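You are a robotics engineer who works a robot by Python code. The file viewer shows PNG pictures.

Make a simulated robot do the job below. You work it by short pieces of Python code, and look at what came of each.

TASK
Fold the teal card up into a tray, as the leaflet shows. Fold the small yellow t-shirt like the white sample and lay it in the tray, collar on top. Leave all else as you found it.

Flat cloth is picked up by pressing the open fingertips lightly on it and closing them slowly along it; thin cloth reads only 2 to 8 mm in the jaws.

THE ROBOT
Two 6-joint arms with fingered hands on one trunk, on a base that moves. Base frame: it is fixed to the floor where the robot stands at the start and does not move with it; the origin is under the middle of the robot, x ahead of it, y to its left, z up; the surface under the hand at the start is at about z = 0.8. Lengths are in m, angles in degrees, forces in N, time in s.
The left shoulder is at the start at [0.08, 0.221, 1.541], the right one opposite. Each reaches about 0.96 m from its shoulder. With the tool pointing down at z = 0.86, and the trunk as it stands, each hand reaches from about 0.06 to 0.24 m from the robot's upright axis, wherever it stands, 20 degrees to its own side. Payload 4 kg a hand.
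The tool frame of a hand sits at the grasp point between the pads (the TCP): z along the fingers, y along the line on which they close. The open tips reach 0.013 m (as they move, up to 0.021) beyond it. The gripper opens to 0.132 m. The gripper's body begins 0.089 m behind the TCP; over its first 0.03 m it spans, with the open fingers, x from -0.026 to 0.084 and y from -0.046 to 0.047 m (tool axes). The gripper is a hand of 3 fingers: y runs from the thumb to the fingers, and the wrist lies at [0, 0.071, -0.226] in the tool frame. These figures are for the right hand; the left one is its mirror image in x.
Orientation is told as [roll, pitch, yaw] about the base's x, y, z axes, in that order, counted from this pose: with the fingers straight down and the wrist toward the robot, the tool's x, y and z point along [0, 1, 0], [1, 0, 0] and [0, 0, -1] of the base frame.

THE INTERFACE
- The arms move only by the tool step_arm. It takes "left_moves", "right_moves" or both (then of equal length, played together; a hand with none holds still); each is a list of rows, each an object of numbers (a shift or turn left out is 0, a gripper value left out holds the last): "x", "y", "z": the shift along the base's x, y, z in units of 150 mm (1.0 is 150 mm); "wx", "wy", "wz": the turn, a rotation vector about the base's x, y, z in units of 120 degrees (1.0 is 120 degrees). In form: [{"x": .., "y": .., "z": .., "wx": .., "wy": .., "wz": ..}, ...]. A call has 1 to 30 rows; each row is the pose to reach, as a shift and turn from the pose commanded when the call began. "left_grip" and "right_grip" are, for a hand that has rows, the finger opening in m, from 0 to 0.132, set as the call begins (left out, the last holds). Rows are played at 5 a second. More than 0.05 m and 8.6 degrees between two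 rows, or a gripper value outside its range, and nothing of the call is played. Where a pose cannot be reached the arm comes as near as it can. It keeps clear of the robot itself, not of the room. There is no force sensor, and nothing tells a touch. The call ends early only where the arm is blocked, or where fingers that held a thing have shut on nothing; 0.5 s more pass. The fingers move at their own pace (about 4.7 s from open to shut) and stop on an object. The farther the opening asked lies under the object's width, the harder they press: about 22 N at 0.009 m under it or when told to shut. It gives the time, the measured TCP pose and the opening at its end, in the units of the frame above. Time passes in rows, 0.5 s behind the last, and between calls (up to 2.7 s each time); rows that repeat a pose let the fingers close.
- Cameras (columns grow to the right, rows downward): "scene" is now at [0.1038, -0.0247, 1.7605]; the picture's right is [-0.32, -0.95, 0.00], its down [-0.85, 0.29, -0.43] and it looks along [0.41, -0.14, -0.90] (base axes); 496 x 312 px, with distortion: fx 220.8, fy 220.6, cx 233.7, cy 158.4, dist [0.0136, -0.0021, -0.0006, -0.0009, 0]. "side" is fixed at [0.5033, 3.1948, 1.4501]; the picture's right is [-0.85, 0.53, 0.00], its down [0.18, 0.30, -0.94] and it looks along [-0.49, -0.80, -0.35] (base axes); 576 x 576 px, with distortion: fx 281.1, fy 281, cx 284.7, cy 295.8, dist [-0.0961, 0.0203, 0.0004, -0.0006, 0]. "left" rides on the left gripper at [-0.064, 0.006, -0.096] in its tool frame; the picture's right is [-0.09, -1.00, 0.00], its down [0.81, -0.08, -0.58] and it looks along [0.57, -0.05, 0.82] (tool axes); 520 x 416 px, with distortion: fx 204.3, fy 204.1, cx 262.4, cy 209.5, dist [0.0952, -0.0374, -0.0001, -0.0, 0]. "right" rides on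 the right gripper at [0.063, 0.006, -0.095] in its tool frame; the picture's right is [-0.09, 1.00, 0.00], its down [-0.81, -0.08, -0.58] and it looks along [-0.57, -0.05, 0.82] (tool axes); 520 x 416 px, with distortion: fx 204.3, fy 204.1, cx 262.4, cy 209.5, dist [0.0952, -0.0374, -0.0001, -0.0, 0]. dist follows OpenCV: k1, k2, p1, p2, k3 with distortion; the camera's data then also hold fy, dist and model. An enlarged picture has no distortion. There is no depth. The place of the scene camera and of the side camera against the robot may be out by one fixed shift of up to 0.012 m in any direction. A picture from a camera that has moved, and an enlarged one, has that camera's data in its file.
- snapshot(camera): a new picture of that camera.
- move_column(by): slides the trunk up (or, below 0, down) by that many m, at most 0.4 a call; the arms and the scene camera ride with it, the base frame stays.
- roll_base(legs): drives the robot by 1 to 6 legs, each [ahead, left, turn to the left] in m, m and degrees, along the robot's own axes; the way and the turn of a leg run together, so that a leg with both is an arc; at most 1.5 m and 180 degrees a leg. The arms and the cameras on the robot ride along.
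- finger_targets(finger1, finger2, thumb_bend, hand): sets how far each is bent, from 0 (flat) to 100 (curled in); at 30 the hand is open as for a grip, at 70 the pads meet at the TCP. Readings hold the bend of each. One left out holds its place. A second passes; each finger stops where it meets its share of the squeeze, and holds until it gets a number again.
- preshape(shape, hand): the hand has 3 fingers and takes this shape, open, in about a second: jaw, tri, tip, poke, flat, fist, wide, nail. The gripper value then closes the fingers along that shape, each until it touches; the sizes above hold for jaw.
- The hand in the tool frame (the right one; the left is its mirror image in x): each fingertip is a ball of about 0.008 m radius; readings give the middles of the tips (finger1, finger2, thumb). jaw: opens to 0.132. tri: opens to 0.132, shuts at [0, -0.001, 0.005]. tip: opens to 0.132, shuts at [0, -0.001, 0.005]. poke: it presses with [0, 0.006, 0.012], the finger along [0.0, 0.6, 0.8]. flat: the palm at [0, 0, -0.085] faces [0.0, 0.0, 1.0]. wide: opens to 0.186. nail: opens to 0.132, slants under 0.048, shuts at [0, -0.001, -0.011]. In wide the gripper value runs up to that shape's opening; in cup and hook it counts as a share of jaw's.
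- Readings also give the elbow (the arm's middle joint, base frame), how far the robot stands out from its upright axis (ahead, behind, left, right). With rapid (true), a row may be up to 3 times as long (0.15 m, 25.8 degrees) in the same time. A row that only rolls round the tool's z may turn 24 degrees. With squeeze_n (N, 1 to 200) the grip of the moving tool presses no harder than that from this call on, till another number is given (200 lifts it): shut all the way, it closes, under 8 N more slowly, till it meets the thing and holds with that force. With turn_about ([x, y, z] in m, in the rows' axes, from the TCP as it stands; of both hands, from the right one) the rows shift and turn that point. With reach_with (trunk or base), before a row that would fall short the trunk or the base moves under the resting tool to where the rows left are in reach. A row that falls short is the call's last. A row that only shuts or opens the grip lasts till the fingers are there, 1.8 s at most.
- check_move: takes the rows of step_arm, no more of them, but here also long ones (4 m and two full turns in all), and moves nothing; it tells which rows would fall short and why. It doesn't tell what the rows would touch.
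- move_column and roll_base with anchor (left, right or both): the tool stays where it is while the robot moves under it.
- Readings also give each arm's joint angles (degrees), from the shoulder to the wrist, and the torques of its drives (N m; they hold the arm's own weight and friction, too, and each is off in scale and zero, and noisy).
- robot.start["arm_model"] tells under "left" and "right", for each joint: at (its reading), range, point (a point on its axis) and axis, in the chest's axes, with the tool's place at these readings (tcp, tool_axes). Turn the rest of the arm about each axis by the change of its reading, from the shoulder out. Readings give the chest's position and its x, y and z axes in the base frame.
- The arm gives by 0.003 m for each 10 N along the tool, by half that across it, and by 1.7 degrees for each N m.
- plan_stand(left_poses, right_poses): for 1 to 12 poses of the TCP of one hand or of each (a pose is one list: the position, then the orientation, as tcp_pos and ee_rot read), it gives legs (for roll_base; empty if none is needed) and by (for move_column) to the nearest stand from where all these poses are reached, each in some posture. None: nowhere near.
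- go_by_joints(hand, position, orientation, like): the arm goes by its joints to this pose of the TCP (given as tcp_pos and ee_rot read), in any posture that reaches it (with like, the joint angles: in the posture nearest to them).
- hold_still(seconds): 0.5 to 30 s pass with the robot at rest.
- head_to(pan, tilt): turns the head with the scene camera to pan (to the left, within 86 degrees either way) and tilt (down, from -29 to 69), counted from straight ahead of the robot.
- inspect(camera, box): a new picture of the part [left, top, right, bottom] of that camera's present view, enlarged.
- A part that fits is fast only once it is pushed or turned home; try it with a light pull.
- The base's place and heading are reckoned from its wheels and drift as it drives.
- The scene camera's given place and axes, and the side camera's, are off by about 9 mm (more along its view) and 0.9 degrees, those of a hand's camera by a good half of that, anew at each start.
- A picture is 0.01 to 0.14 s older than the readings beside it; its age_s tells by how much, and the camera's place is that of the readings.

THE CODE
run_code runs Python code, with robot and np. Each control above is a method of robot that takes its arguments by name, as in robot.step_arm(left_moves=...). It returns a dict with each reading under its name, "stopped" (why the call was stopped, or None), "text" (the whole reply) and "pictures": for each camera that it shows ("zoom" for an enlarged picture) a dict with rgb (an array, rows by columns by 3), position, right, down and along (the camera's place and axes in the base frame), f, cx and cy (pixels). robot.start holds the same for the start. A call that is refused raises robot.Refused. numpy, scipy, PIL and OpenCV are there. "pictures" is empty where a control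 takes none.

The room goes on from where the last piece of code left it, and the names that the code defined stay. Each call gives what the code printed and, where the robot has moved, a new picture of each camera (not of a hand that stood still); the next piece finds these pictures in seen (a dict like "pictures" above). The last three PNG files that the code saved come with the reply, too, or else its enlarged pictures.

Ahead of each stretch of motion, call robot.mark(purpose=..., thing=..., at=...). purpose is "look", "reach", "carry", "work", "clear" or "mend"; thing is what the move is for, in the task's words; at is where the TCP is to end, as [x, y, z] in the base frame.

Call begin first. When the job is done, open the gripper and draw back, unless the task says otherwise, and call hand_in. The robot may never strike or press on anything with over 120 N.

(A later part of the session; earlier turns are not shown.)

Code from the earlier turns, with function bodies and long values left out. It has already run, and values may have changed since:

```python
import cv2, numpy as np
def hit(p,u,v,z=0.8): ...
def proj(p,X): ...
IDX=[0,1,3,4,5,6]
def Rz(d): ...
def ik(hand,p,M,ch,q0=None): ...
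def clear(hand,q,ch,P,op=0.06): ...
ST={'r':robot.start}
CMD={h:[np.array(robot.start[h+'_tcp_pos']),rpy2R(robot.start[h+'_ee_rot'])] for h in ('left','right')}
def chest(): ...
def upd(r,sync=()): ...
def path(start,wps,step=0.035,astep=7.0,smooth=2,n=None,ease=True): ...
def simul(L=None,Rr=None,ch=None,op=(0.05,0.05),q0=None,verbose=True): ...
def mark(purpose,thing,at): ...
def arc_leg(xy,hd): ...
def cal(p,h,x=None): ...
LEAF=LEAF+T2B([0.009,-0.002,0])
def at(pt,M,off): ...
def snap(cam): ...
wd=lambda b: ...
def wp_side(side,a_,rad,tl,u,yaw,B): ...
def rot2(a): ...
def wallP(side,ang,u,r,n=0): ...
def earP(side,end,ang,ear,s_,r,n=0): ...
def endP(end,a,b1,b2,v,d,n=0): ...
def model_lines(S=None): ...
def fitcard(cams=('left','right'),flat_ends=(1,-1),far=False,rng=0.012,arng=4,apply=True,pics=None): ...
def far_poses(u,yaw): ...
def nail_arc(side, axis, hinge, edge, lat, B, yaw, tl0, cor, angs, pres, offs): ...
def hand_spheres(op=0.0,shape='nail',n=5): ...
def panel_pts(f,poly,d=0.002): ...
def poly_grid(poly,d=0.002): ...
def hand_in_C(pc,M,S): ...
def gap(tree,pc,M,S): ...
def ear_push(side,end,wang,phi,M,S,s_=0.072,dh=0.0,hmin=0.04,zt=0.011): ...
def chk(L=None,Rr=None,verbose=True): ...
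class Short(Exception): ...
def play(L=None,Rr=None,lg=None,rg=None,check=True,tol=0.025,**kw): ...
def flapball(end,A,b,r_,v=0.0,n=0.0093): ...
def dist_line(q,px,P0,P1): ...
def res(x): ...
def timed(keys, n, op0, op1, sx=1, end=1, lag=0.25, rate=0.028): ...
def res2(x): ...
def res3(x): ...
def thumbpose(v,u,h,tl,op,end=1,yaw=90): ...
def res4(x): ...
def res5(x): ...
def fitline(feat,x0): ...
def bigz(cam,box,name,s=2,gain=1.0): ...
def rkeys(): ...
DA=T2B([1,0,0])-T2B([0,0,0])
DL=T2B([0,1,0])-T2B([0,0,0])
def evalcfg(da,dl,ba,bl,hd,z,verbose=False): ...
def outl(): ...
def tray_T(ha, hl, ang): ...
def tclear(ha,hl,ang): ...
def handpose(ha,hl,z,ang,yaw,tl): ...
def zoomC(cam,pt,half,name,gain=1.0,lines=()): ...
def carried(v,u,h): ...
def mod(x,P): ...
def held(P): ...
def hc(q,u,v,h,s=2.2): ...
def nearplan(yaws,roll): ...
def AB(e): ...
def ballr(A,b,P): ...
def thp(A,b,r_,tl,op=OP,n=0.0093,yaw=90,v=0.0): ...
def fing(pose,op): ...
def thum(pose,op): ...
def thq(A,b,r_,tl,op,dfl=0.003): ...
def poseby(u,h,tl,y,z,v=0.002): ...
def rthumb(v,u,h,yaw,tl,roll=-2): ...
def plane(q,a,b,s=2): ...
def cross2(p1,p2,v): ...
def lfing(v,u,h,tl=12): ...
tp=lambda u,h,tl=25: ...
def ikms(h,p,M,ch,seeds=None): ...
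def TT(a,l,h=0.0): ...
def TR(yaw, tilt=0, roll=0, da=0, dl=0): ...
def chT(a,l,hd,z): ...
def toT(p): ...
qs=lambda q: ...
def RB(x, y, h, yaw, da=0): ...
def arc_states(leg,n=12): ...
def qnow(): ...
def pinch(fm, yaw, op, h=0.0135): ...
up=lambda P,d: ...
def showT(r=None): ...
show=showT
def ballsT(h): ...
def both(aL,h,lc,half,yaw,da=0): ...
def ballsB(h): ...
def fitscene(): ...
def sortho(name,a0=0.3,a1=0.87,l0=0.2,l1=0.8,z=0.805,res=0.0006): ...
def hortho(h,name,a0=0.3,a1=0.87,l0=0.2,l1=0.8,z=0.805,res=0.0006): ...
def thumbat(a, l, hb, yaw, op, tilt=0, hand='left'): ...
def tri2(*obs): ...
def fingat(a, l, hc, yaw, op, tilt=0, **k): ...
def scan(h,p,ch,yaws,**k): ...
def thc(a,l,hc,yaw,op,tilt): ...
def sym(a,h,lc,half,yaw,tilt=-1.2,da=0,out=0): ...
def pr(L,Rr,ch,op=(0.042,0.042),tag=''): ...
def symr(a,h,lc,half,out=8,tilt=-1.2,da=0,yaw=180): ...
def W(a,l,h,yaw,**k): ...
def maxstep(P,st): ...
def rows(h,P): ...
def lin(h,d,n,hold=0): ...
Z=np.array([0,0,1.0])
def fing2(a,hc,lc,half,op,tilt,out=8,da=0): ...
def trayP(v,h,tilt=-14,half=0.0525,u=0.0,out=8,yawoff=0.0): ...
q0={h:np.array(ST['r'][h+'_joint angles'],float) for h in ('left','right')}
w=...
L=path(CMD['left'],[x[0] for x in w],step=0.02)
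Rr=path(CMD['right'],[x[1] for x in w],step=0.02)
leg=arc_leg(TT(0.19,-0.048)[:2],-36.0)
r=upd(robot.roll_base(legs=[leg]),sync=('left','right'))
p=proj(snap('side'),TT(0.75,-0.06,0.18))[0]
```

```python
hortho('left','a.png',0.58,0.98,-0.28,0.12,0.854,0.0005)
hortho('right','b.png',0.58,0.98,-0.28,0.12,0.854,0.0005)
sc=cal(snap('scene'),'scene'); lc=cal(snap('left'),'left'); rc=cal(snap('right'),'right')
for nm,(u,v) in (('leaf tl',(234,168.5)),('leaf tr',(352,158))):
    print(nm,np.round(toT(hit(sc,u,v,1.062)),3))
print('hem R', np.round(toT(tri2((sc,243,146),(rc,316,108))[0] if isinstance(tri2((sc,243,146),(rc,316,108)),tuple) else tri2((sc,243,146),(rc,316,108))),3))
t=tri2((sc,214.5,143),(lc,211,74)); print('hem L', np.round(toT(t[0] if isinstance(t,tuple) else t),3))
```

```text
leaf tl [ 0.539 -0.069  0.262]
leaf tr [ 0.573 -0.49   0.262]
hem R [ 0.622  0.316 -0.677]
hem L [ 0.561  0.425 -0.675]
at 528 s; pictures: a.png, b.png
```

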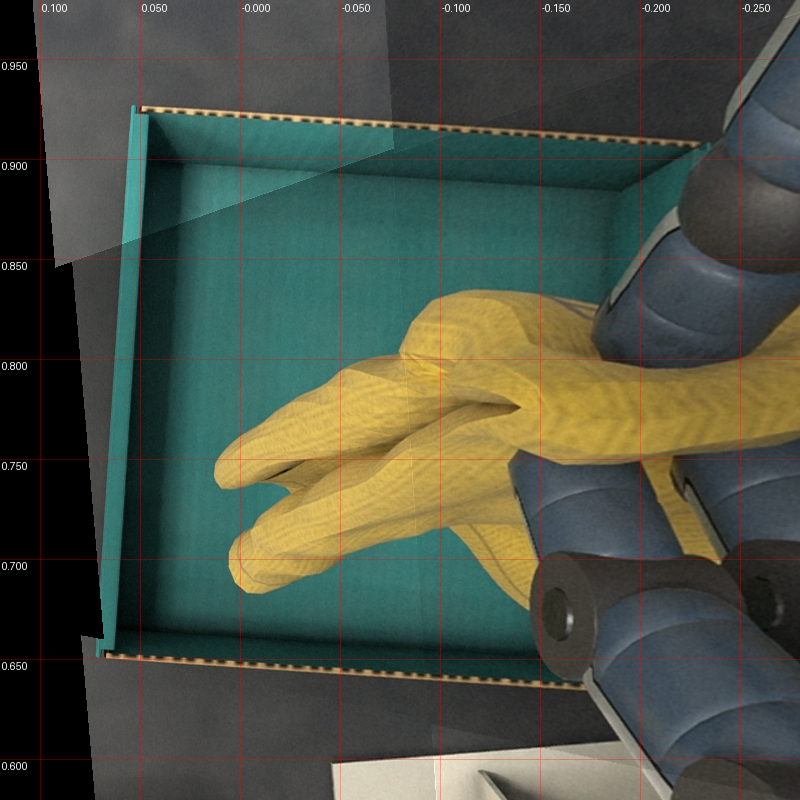

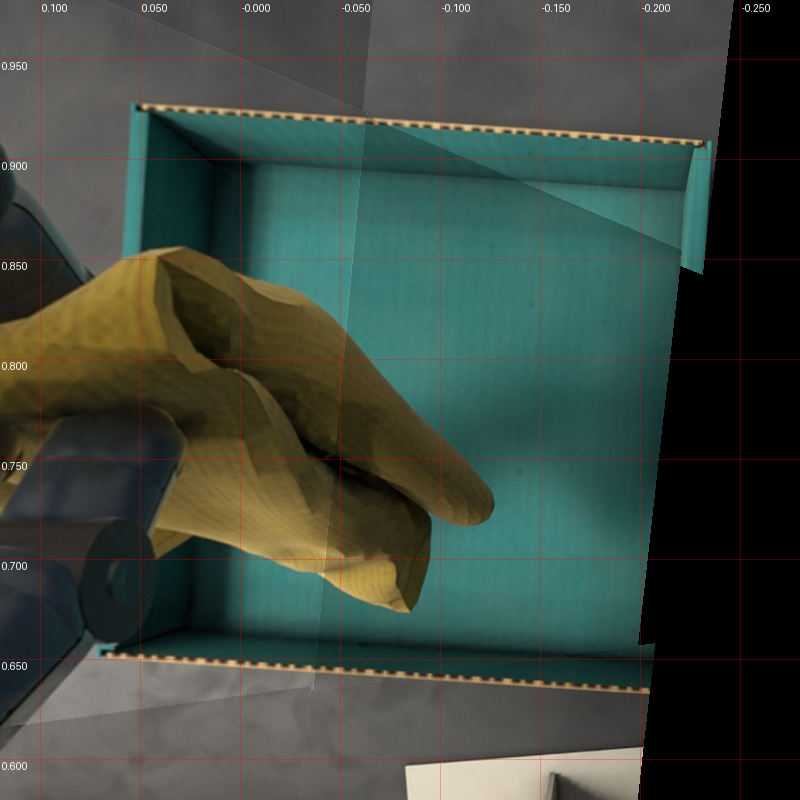

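```python
TC=np.array([0.7795,-0.082]); TY=-3.7
LEAF=LEAF+0.010*DL+0.002*DA
ws=[trayP(0.08,0.29,14,u=0.008),trayP(0.17,0.275,23,u=0.006),trayP(0.19,0.25,25,u=0.005)]
L=path(CMD['left'],[w[0] for w in ws],step=0.022); Rr=path(CMD['right'],[w[1] for w in ws],step=0.022)
w2=[trayP(0.185,0.20,25,u=0.005),trayP(0.10,0.17,12,u=0.004),trayP(0.0,0.10,-8,u=0.003),trayP(-0.075,0.042,-20,u=0.003)]
L2=path(L[-1],[w[0] for w in w2],step=0.02); R2=path(Rr[-1],[w[1] for w in w2],step=0.02)
simul(L+L2,Rr+R2,op=(0.01,0.01)); print(chk(L+L2,Rr+R2))
mark('carry','folded yellow t-shirt',ws[-1][1][0])
play(L,Rr)
p=proj(snap('side'),TT(0.92,-0.08,0.12))[0]; bigz('side',[p[0]-20,p[1]-20,p[0]+20,p[1]+20],'c.png',s=1.6)
bigz('left',[110,20,450,330],'a.png',s=1.0,gain=1.4)
bigz('right',[70,20,410,330],'b.png',s=1.0,gain=1.2)
```

```text
n 35 bad [] {'l-leaf': (0.113, 'fore2', 34), 'l-board': (0.066, 't', 12), 'r-leaf': (0.034, 'fore', 34), 'r-board': (0.074, 't', 12), 'arms': (0.044, 'wrist/wrist', 10)} maxjump {'left': 5, 'right': 5} end q {'left': array([ -18.,   24.,   42.,    3.,  -44., -165.]), 'right': array([ -15.,   19.,   48.,    2.,  -46., -161.])}
check: ok
True
left T [ 0.9735 -0.0386  0.2499] err [ 0.7 -1.7 -0.1] open 0.0032 [70.0, 70.0, 68.0] [-16, 32, 55, -24, -24, -145]
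right T [ 0.9663 -0.1434  0.2496] err [ 0.3 -1.7 -0.4] open 0.0016 [70.0, 70.0, 69.0] [-13, 28, 61, -26, -26, -142]
stopped None chest z 1.5797 t 532.0
at 532 s; pictures: scene, right, left, side, c.png, a.png, b.png
```

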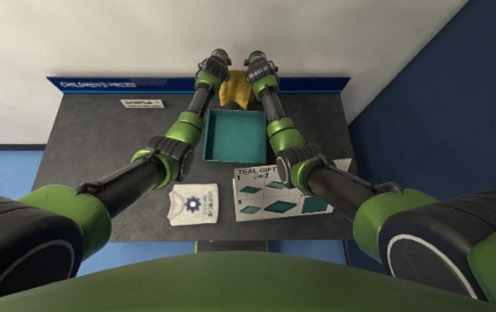

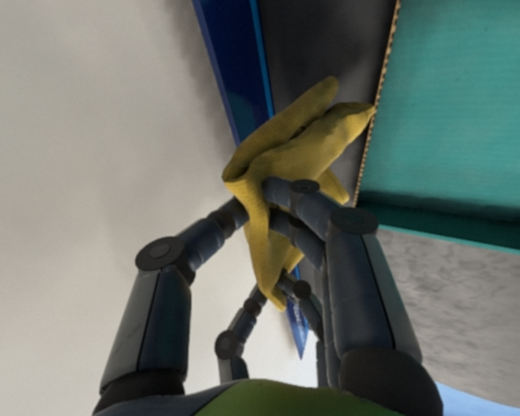

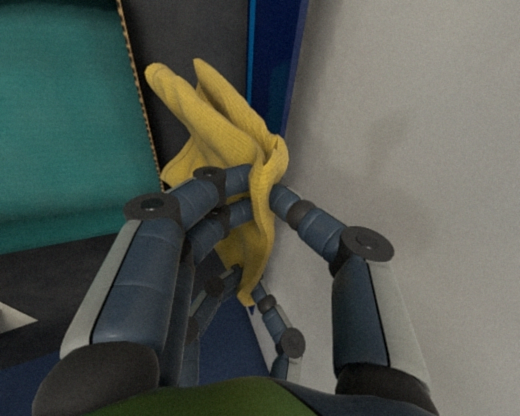

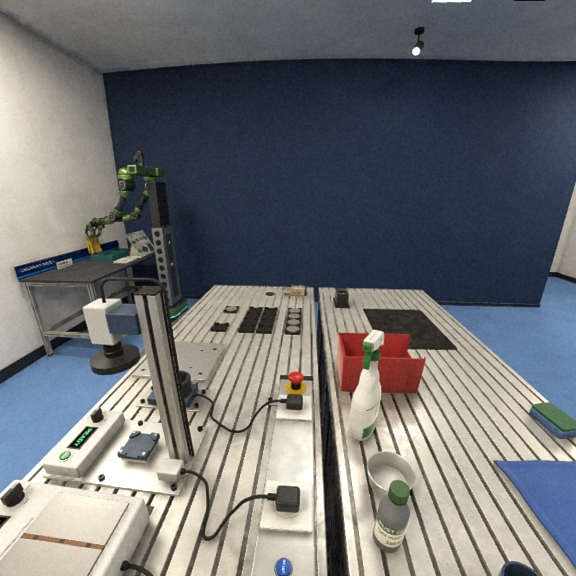

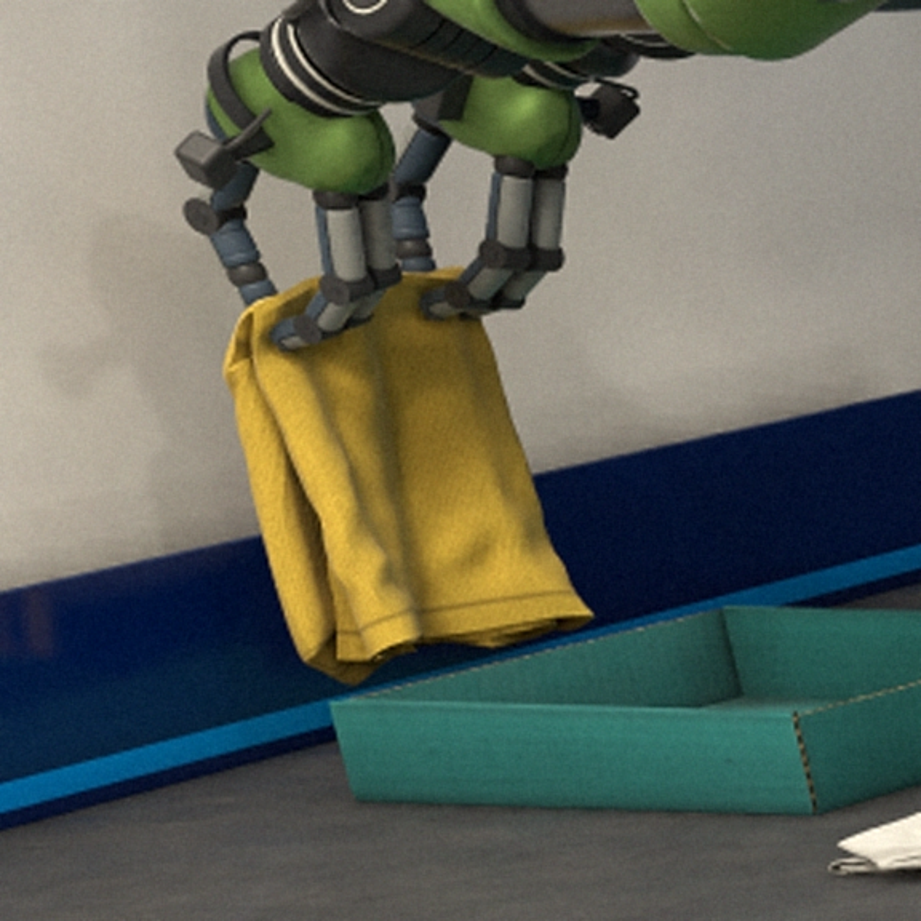

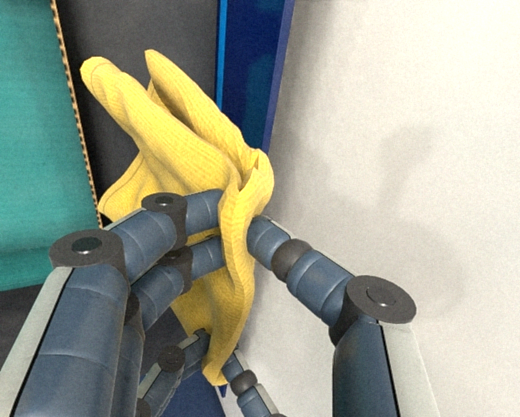

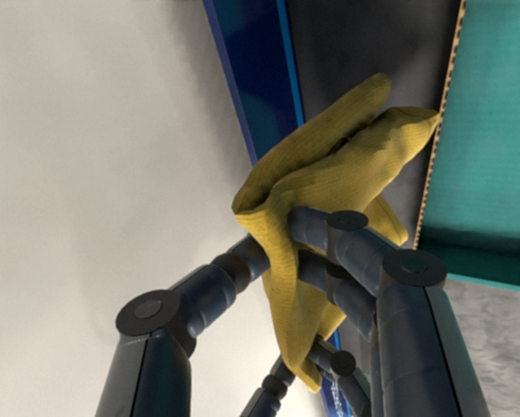

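```python
ws=[trayP(0.199,0.235,25,u=0.005),trayP(0.197,0.20,25,u=0.005),trayP(0.14,0.193,20,u=0.004),trayP(0.08,0.176,12,u=0.003),trayP(0.03,0.135,3,u=0.003),trayP(-0.008,0.09,-8,u=0.003)]
L=path(CMD['left'],[w[0] for w in ws],step=0.016); Rr=path(CMD['right'],[w[1] for w in ws],step=0.016)
simul(L,Rr,op=(0.01,0.01))
mark('carry','folded yellow t-shirt',ws[-1][1][0])
play(L,Rr)
p=proj(snap('side'),TT(0.82,-0.08,0.07))[0]; bigz('side',[p[0]-18,p[1]-18,p[0]+18,p[1]+18],'c.png',s=1.6)
bigz('left',[150,20,516,330],'a.png',s=1.2,gain=1.4)
bigz('right',[4,20,370,330],'b.png',s=1.2,gain=1.2)
```

```text
n 22 bad [] {'l-leaf': (0.126, 'fore', 21), 'l-board': (0.057, 't', 2), 'r-leaf': (0.054, 'fore', 21), 'r-board': (0.065, 't', 2), 'arms': (0.044, 'wrist/wrist', 0)} maxjump {'left': 6, 'right': 5} end q {'left': array([ -18.,   22.,   53.,   -2.,  -42., -162.]), 'right': array([ -15.,   18.,   58.,   -4.,  -44., -158.])}
left T [ 0.7748 -0.0273  0.0902] err [-0.3 -1.2  0.2] open 0.0032 [69.0, 70.0, 68.0] [-18, 21, 54, -2, -43, -162]
right T [ 0.768  -0.1331  0.0903] err [-0.3 -2.2  0.3] open 0.0019 [69.0, 69.0, 69.0] [-15, 18, 60, -4, -45, -158]
stopped None chest z 1.5798 t 537.2
at 538 s; pictures: scene, right, left, side, c.png, a.png, b.png
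```

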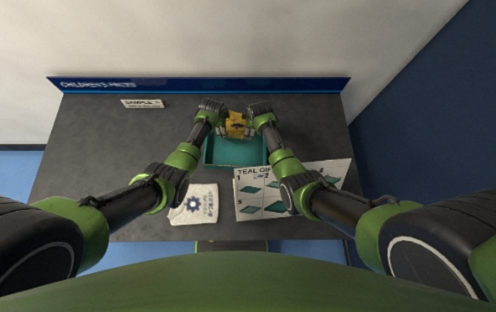

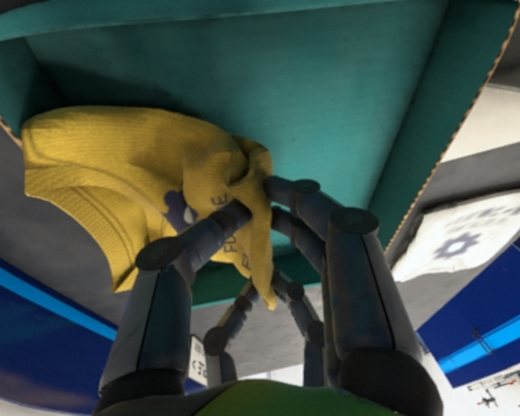

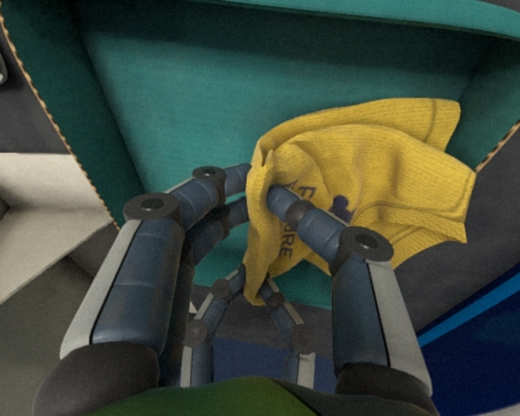

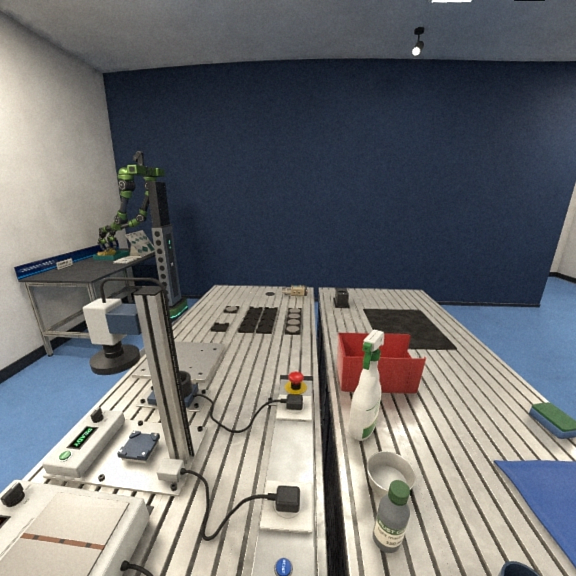

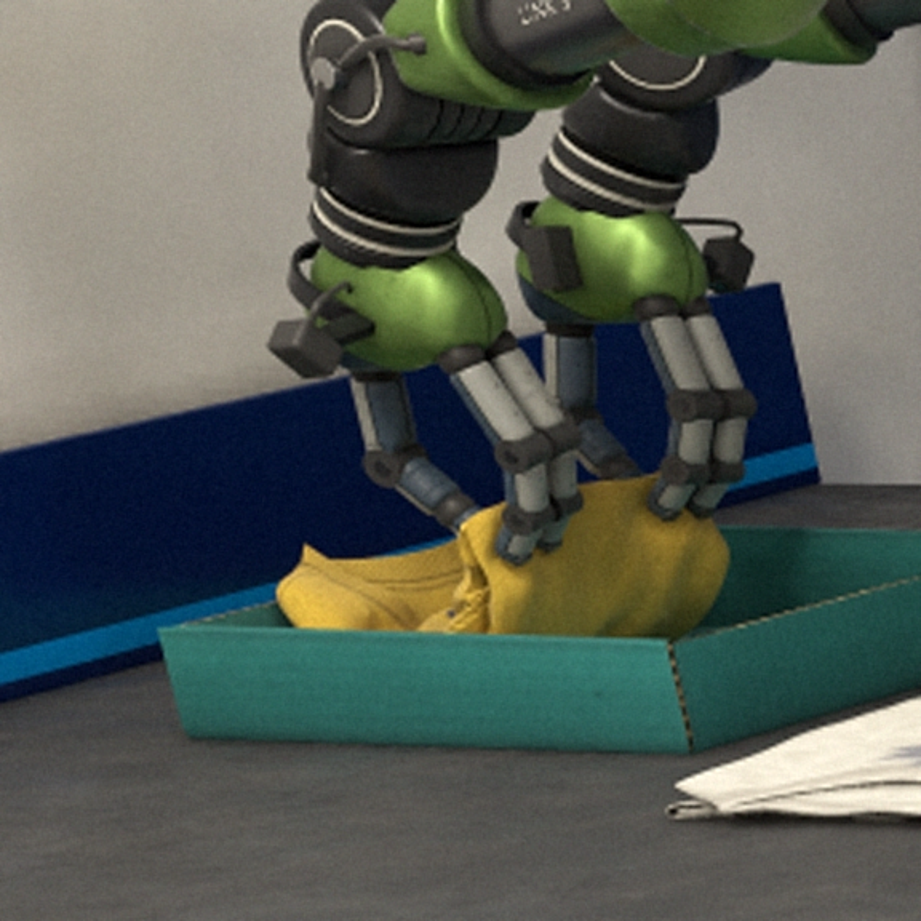

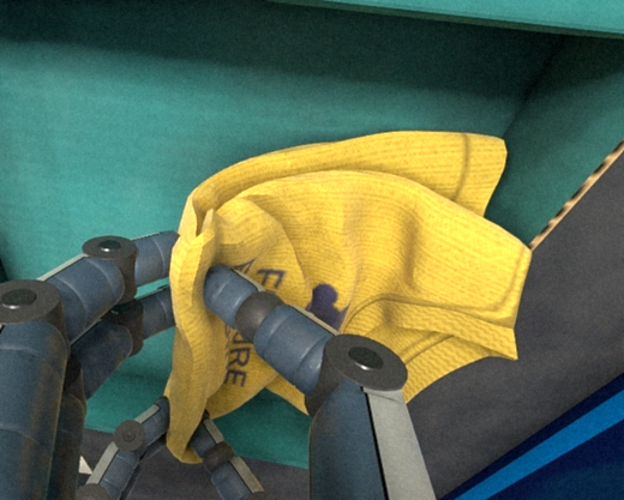

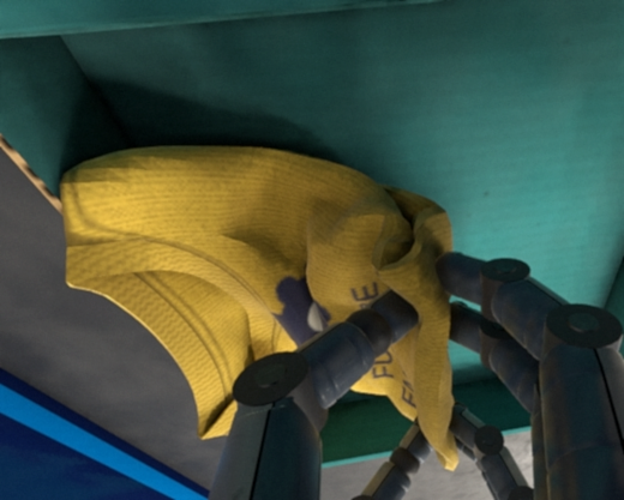

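```python
lc=cal(snap('left'),'left'); rc=cal(snap('right'),'right')
print('near rim',np.round(toT(hit(lc,50,112,0.854)),3),np.round(toT(hit(lc,110,218,0.854)),3),np.round(toT(hit(rc,470,100,0.854)),3),'far rim',np.round(toT(hit(lc,500,147,0.854)),3))
ws=[trayP(-0.035,0.068,-13,u=0.003),trayP(-0.06,0.052,-17,u=0.003),trayP(-0.08,0.042,-20,u=0.003)]
L=path(CMD['left'],[w[0] for w in ws],step=0.012); Rr=path(CMD['right'],[w[1] for w in ws],step=0.012)
simul(L,Rr,op=(0.01,0.01))
mark('carry','folded yellow t-shirt',ws[-1][1][0])
play(L,Rr)
p=proj(snap('side'),TT(0.70,-0.1,0.15))[0]; bigz('side',[p[0]-26,p[1]-26,p[0]+26,p[1]+26],'c.png',s=1.6)
hortho('left','a.png',0.60,0.96,-0.26,0.10,0.812,0.0005)
hortho('right','b.png',0.60,0.96,-0.26,0.10,0.812,0.0005)
```

```text
near rim [0.629 0.    0.054] [ 0.617 -0.102  0.054] [ 0.618 -0.157  0.054] far rim [ 0.902 -0.002  0.054]
n 9 bad [] {'l-leaf': (0.11, 'fore2', 8), 'l-board': (0.226, 't', 0), 'r-leaf': (0.031, 'fore2', 8), 'r-board': (0.234, 't', 0), 'arms': (0.045, 'wrist/wrist', 6)} maxjump {'left': 2, 'right': 2} end q {'left': array([ -18.,   22.,   45.,    3.,  -45., -165.]), 'right': array([ -16.,   18.,   50.,    1.,  -47., -161.])}
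left T [ 0.7033 -0.023   0.0424] err [ 0.  -1.6  0.4] open 0.0035 [69.0, 69.0, 68.0] [-18, 21, 46, 2, -46, -164]
right T [ 0.6957 -0.1283  0.0424] err [-0.8 -2.1  0.4] open 0.0019 [69.0, 69.0, 69.0] [-16, 17, 52, 1, -48, -161]
stopped None chest z 1.5798 t 540.6
at 541 s; pictures: scene, right, left, side, c.png, a.png, b.png
```

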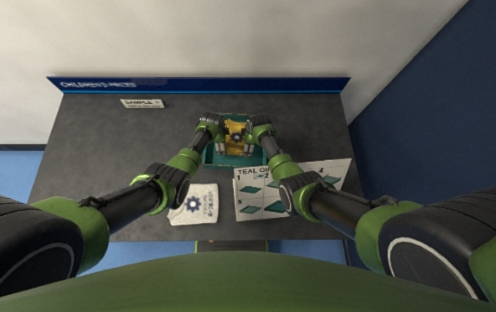

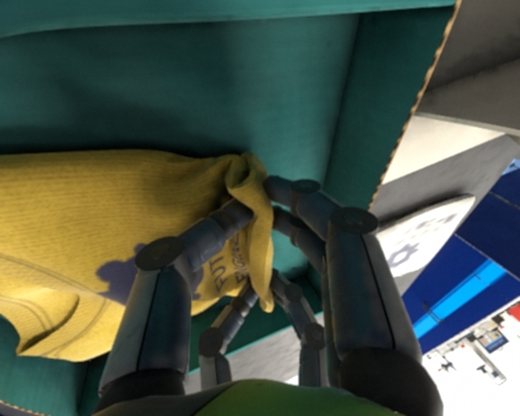

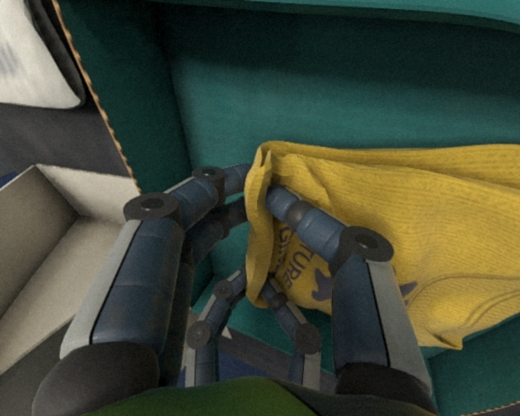

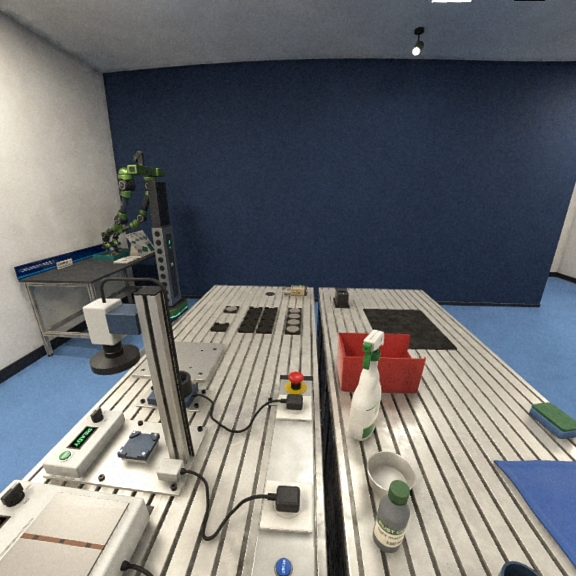

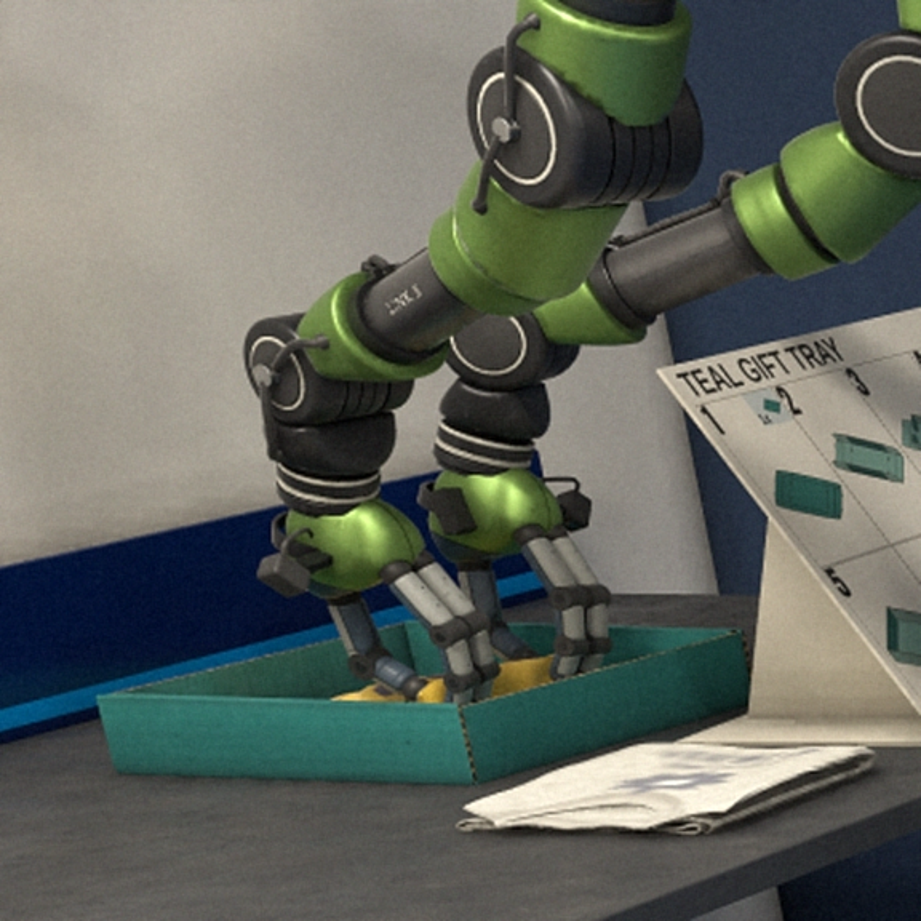

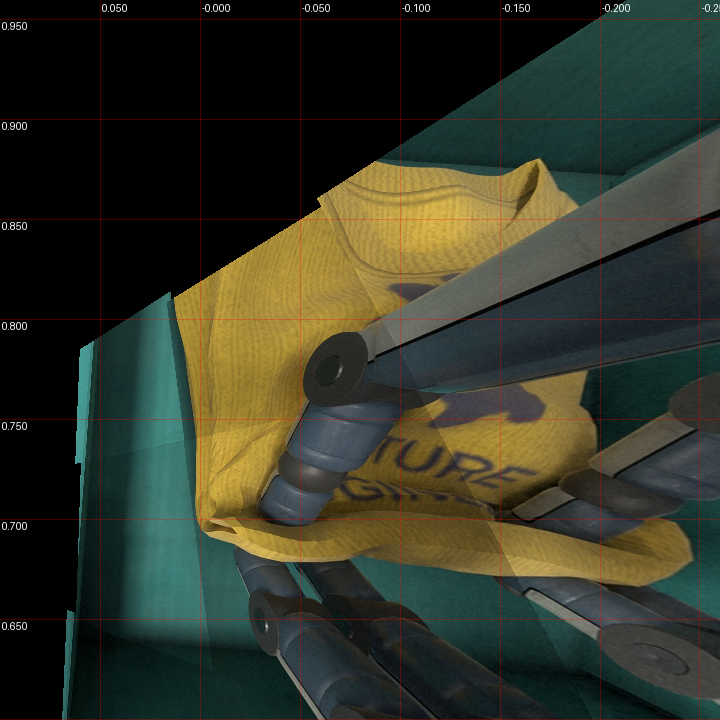

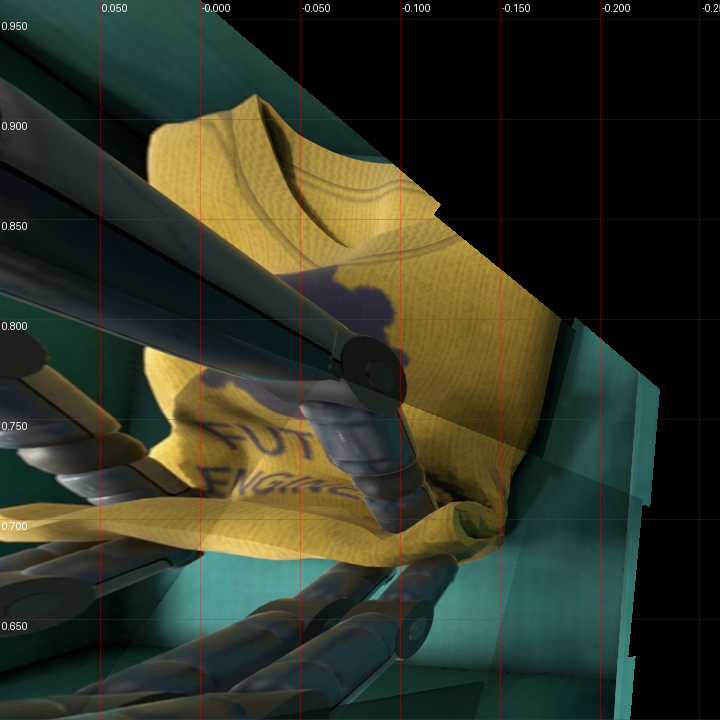

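```python
ws=[trayP(-0.088,0.042,-20,u=0.003),trayP(-0.096,0.052,-20,u=0.003)]
L=path(CMD['left'],[w[0] for w in ws],n=7); Rr=path(CMD['right'],[w[1] for w in ws],n=7)
q,_,_=simul(L,Rr,op=(0.05,0.05))
NW=np.array([TT(0.623+0.065*(l+0.082),l,h) for l in np.linspace(-0.22,0.06,57) for h in (0.054,0.04)])
print({h:clear(h,q[h],chest(),NW,0.05) for h in q})
mark('clear','folded yellow t-shirt',ws[-1][1][0])
play(L,Rr,0.05,0.05)
for h in ('left','right'): print(h,ballsT(h))
bigz('left',[110,60,516,380],'a.png',s=1.2,gain=1.4)
bigz('right',[4,60,410,380],'b.png',s=1.2,gain=1.2)
sortho('c.png',0.58,0.96,-0.26,0.10,0.815,0.0005)
```

```text
n 7 bad [] {'l-leaf': (0.105, 'fore2', 5), 'l-board': (0.272, 'wrist', 0), 'r-leaf': (0.026, 'fore2', 3), 'r-board': (0.28, 'wrist', 0), 'arms': (0.045, 'wrist/wrist', 0)} maxjump {'left': 2, 'right': 1} end q {'left': array([ -19.,   17.,   54.,    2.,  -50., -164.]), 'right': array([ -16.,   14.,   58.,    1.,  -51., -160.])}
{'left': (0.015, 'f2'), 'right': (0.016, 'f2')}
left T [ 0.6869 -0.0222  0.0516] err [-0.4 -1.8 -0.4] open 0.0509 [55.0, 55.0, 55.0] [-19, 17, 55, 2, -50, -164]
right T [ 0.6796 -0.1276  0.0522] err [-0.9 -2.4  0.2] open 0.0512 [55.0, 55.0, 54.0] [-16, 14, 60, 1, -52, -160]
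stopped None chest z 1.5798 t 543.9
left [[ 0.6542 -0.0072  0.0571]
 [ 0.6539 -0.0309  0.0596]
 [ 0.7173 -0.0262  0.0369]]
right [[ 0.6453 -0.1369  0.0582]
 [ 0.6475 -0.1149  0.0611]
 [ 0.7101 -0.1272  0.037 ]]
at 544 s; pictures: scene, right, left, side, a.png, b.png, c.png
```

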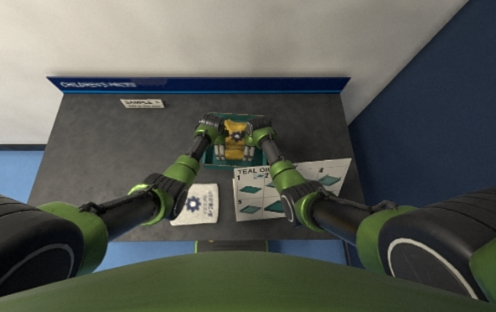

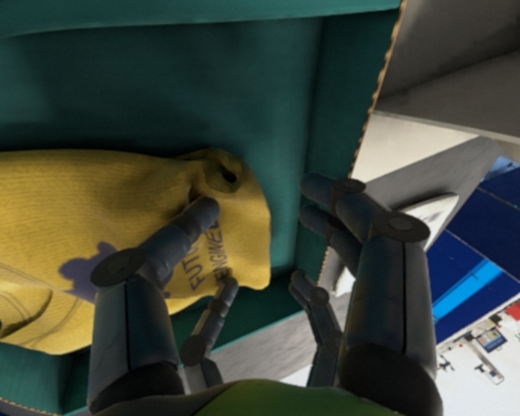

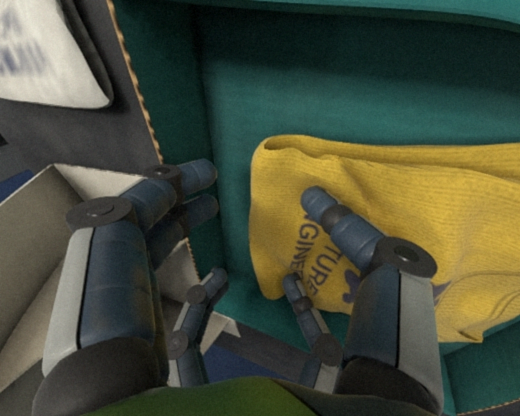

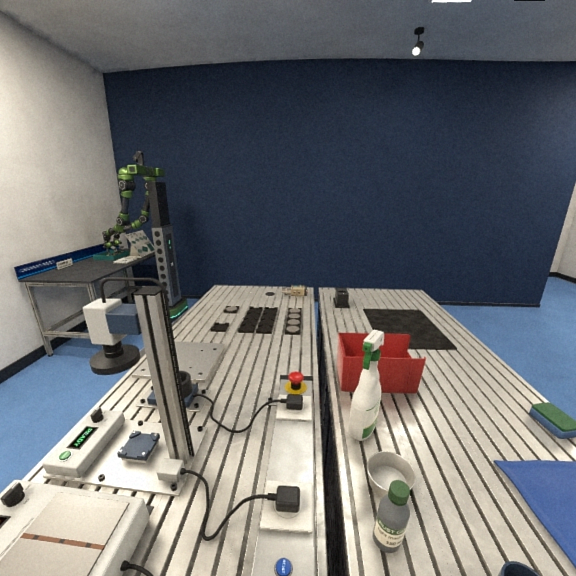

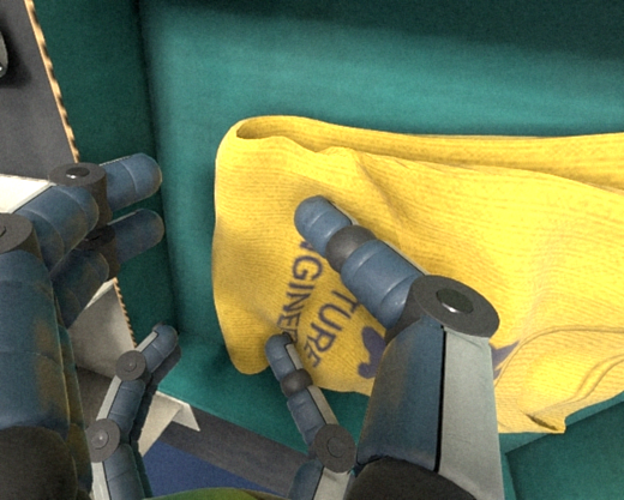

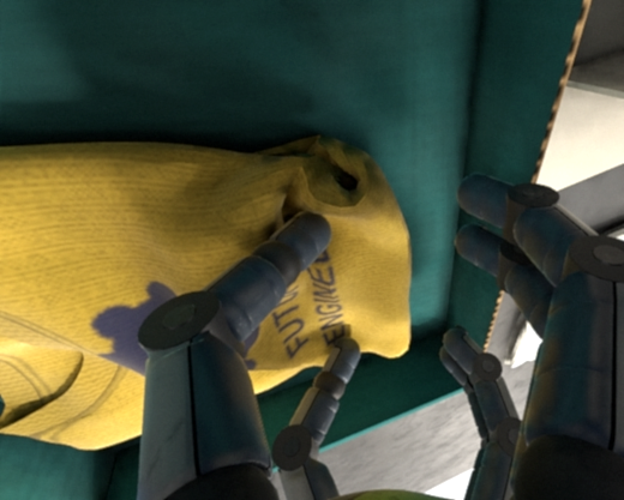

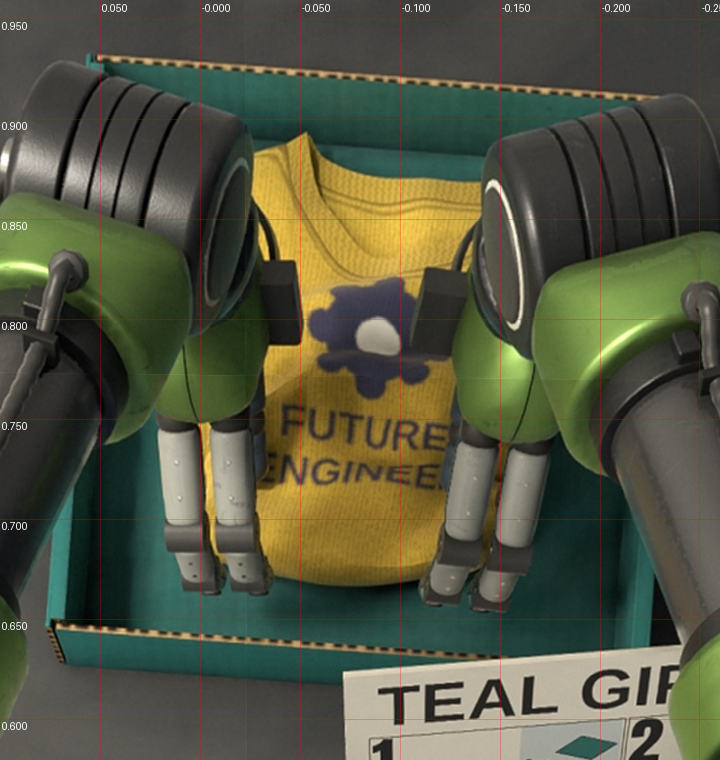

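```python
bigz('right',[150,120,310,260],'a.png',s=1.6,gain=2.2)
bigz('left',[230,230,350,330],'b.png',s=1.4,gain=1.8)
zoomC('scene',TT(0.70,-0.11,0.03),14,'c.png',1.3)
rc=cal(snap('right'),'right')
for nm,(u,v) in (('hole',(229,175)),('top of curl',(210,150)),('rim near',(228,192)),('left rim',(204,172)),('right rim',(241,170))):
    print(nm,[np.round(toT(hit(rc,u,v,z)),3) for z in (0.81,0.825,0.84)])
```

```text
hole [array([ 0.688, -0.131,  0.01 ]), array([ 0.69 , -0.14 ,  0.025]), array([ 0.691, -0.15 ,  0.04 ])]
top of curl [array([ 0.696, -0.153,  0.01 ]), array([ 0.697, -0.16 ,  0.025]), array([ 0.697, -0.167,  0.04 ])]
rim near [array([ 0.692, -0.116,  0.01 ]), array([ 0.693, -0.127,  0.025]), array([ 0.695, -0.138,  0.04 ])]
left rim [array([ 0.705, -0.139,  0.01 ]), array([ 0.704, -0.147,  0.025]), array([ 0.704, -0.156,  0.04 ])]
right rim [array([ 0.678, -0.132,  0.01 ]), array([ 0.681, -0.141,  0.025]), array([ 0.684, -0.151,  0.04 ])]
at 544 s; pictures: a.png, b.png, c.png
```

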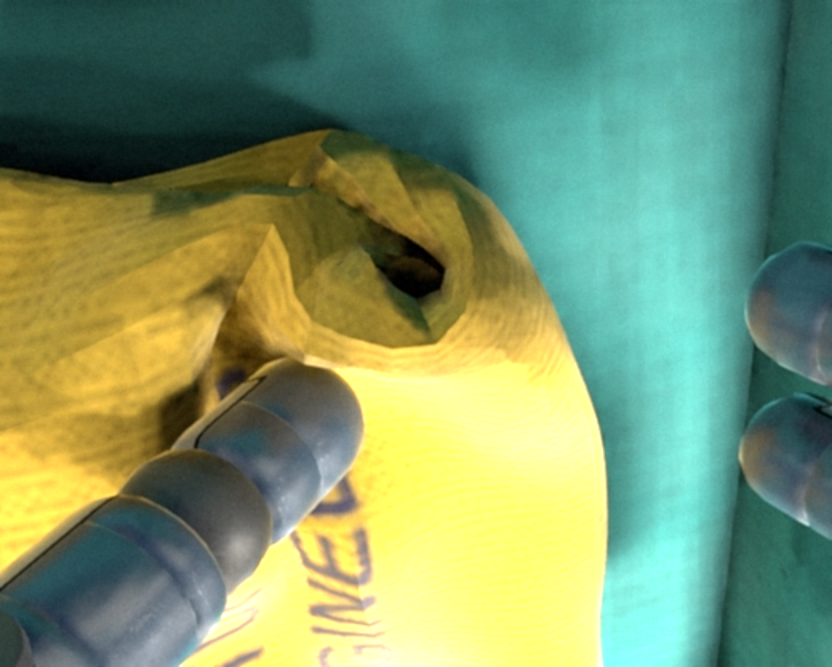

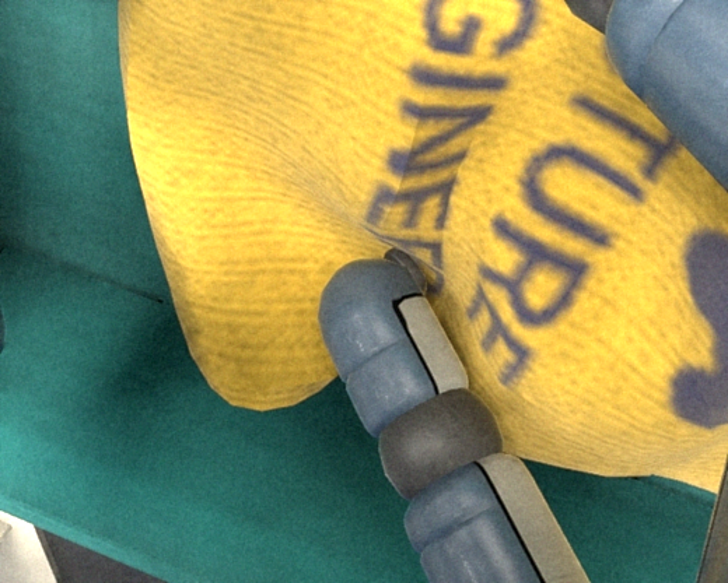

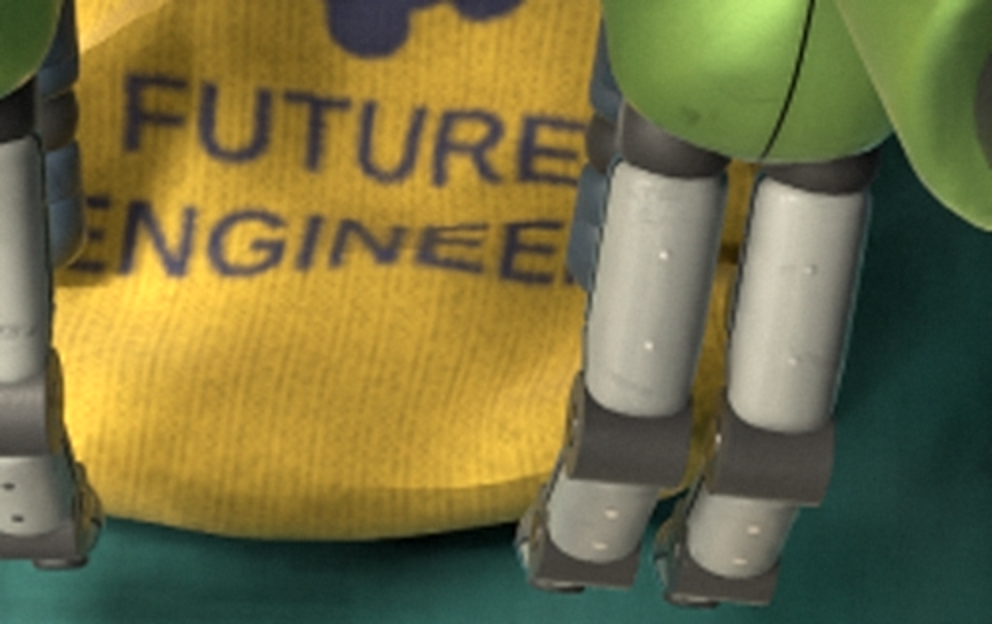

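```python
lc=cal(snap('left'),'left')
for uv in ((228,186),(235,185),(240,172)):
    print(uv,tri2((lc,272,297),(rc,*uv)))
print([np.round(toT(hit(lc,272,297,z)),3) for z in (0.83,0.84,0.85,0.86)])
```

```text
(228, 186) (array([ 0.695, -0.147,  0.046]), [0.0009, 0.0009])
(235, 185) (array([ 0.693 , -0.1469,  0.0464]), [0.0029, 0.0029])
(240, 172) (array([ 0.6902, -0.153 ,  0.044 ]), [0.0049, 0.0049])
[array([ 0.691, -0.182,  0.03 ]), array([ 0.694, -0.16 ,  0.04 ]), array([ 0.697, -0.138,  0.05 ]), array([ 0.7  , -0.116,  0.06 ])]
at 544 s; pictures: none, as the robot has not moved
```

```python
def thumbP(a,l,hc,op,tilt,s=-1):
    M=Rz(TY)@TR(180,tilt=tilt,dl=s*8); return at(TT(a,l,hc),M,np.array([0,-(op/2+0.009),0.0043]))
seq=[(0.7105,-0.127,0.039,0.056,-22),(0.712,-0.130,0.043,0.062,-24.5),(0.713,-0.134,0.046,0.068,-27),(0.713,-0.138,0.048,0.074,-29),(0.711,-0.141,0.048,0.079,-31),
     (0.705,-0.142,0.047,0.08,-31),(0.698,-0.142,0.045,0.08,-31),(0.690,-0.142,0.041,0.08,-31),(0.683,-0.142,0.036,0.08,-31),(0.677,-0.142,0.031,0.08,-31),(0.673,-0.142,0.027,0.08,-31)]
Rr=[thumbP(*s) for s in seq]
q,_,_=simul(None,Rr,op=(0.05,0.08))
qq=np.array(ST['r']['right_joint angles'],float)
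for P,s in zip(Rr,seq):
    qq,ok=ik('right',*P,chest(),qq); print(ok,clear('right',qq,chest(),NW,s[3]),clear('right',qq,chest(),LEAF,s[3]),np.round(qq[IDX]))
chk(None,Rr)
```

```text
n 11 bad [] {'r-leaf': (0.022, 'fore2', 10), 'r-board': (0.285, 'wrist', 3), 'arms': (0.046, 'wrist/wrist', 0)} maxjump {'right': 3} end q {'left': array([ -19.,   17.,   55.,    2.,  -50., -164.]), 'right': array([ -14.,   13.,   59.,    6.,  -61., -165.])}
True (0.014, 'f2') (0.031, 'fore2') [ -16.   15.   58.    2.  -53. -161.]
True (0.018, 'f2') (0.038, 'fore2') [ -15.   16.   57.    3.  -56. -162.]
True (0.024, 'f2') (0.041, 'fore') [ -14.   17.   56.    4.  -59. -164.]
True (0.03, 'f2') (0.044, 'fore') [ -13.   18.   56.    5.  -61. -165.]
True (0.033, 'f2') (0.046, 'fore') [ -13.   19.   55.    6.  -63. -166.]
True (0.031, 'f2') (0.044, 'fore') [ -13.   18.   56.    6.  -63. -166.]
True (0.029, 'f2') (0.041, 'fore') [ -13.   16.   58.    6.  -63. -165.]
True (0.026, 'f2') (0.037, 'fore2') [ -13.   15.   59.    6.  -63. -165.]
True (0.024, 'f2') (0.031, 'fore2') [ -13.   14.   59.    6.  -63. -165.]
True (0.023, 'f2') (0.026, 'fore2') [ -14.   13.   59.    6.  -62. -165.]
True (0.023, 'f2') (0.022, 'fore2') [ -14.   13.   59.    6.  -61. -165.]
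check: ok
at 544 s; pictures: scene, side
```

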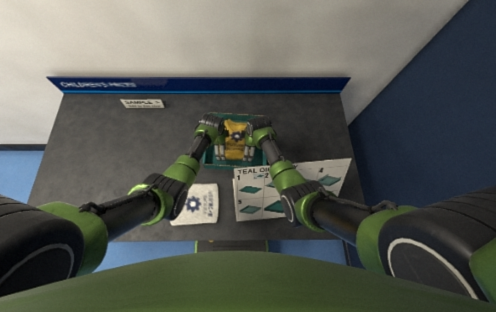

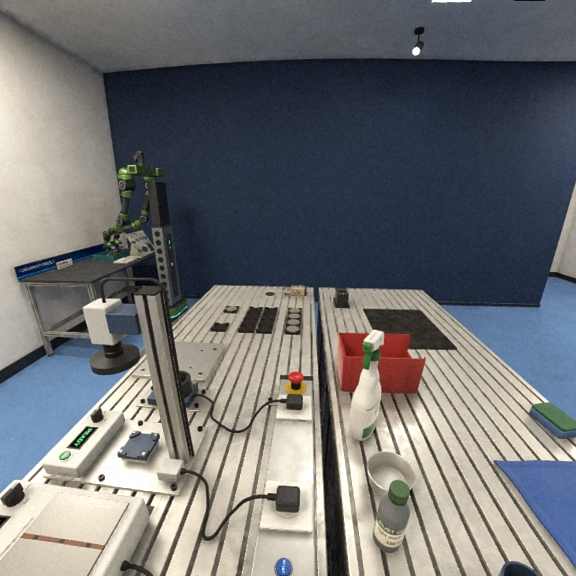

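```python
tls=[-22,-24.5,-27,-29,-31,-32,-33,-34,-35,-36,-37]
Rr=[thumbP(s[0],s[1],s[2],s[3],t) for s,t in zip(seq,tls)]
simul(None,Rr,op=(0.05,0.08))
mark('work','corner of the folded yellow t-shirt',Rr[-1][0])
play(None,Rr,None,0.08)
print(ballsT('right'))
bigz('right',[60,100,330,330],'a.png',s=1.4,gain=1.6)
bigz('left',[180,110,420,360],'b.png',s=1.4,gain=1.6)
```

```text
n 11 bad [] {'r-leaf': (0.031, 'fore2', 0), 'r-board': (0.285, 'wrist', 3), 'arms': (0.046, 'wrist/wrist', 0)} maxjump {'right': 3} end q {'left': array([ -19.,   17.,   55.,    2.,  -50., -164.]), 'right': array([ -13.,   19.,   51.,    8.,  -64., -167.])}
left T [ 0.687  -0.0223  0.0517] err [-0.2 -1.9 -0.3] open 0.0509 [55.0, 55.0, 55.0] [-19, 17, 55, 2, -50, -164]
right T [ 0.6357 -0.1459  0.0603] err [-0.6 -1.7  0.7] open 0.0784 [46.0, 46.0, 47.0] [-13, 18, 53, 8, -65, -167]
stopped None chest z 1.5798 t 546.7
[[ 0.5929 -0.1585  0.0837]
 [ 0.5951 -0.1344  0.0867]
 [ 0.6727 -0.1443  0.0273]]
at 547 s; pictures: scene, right, side, a.png, b.png
```

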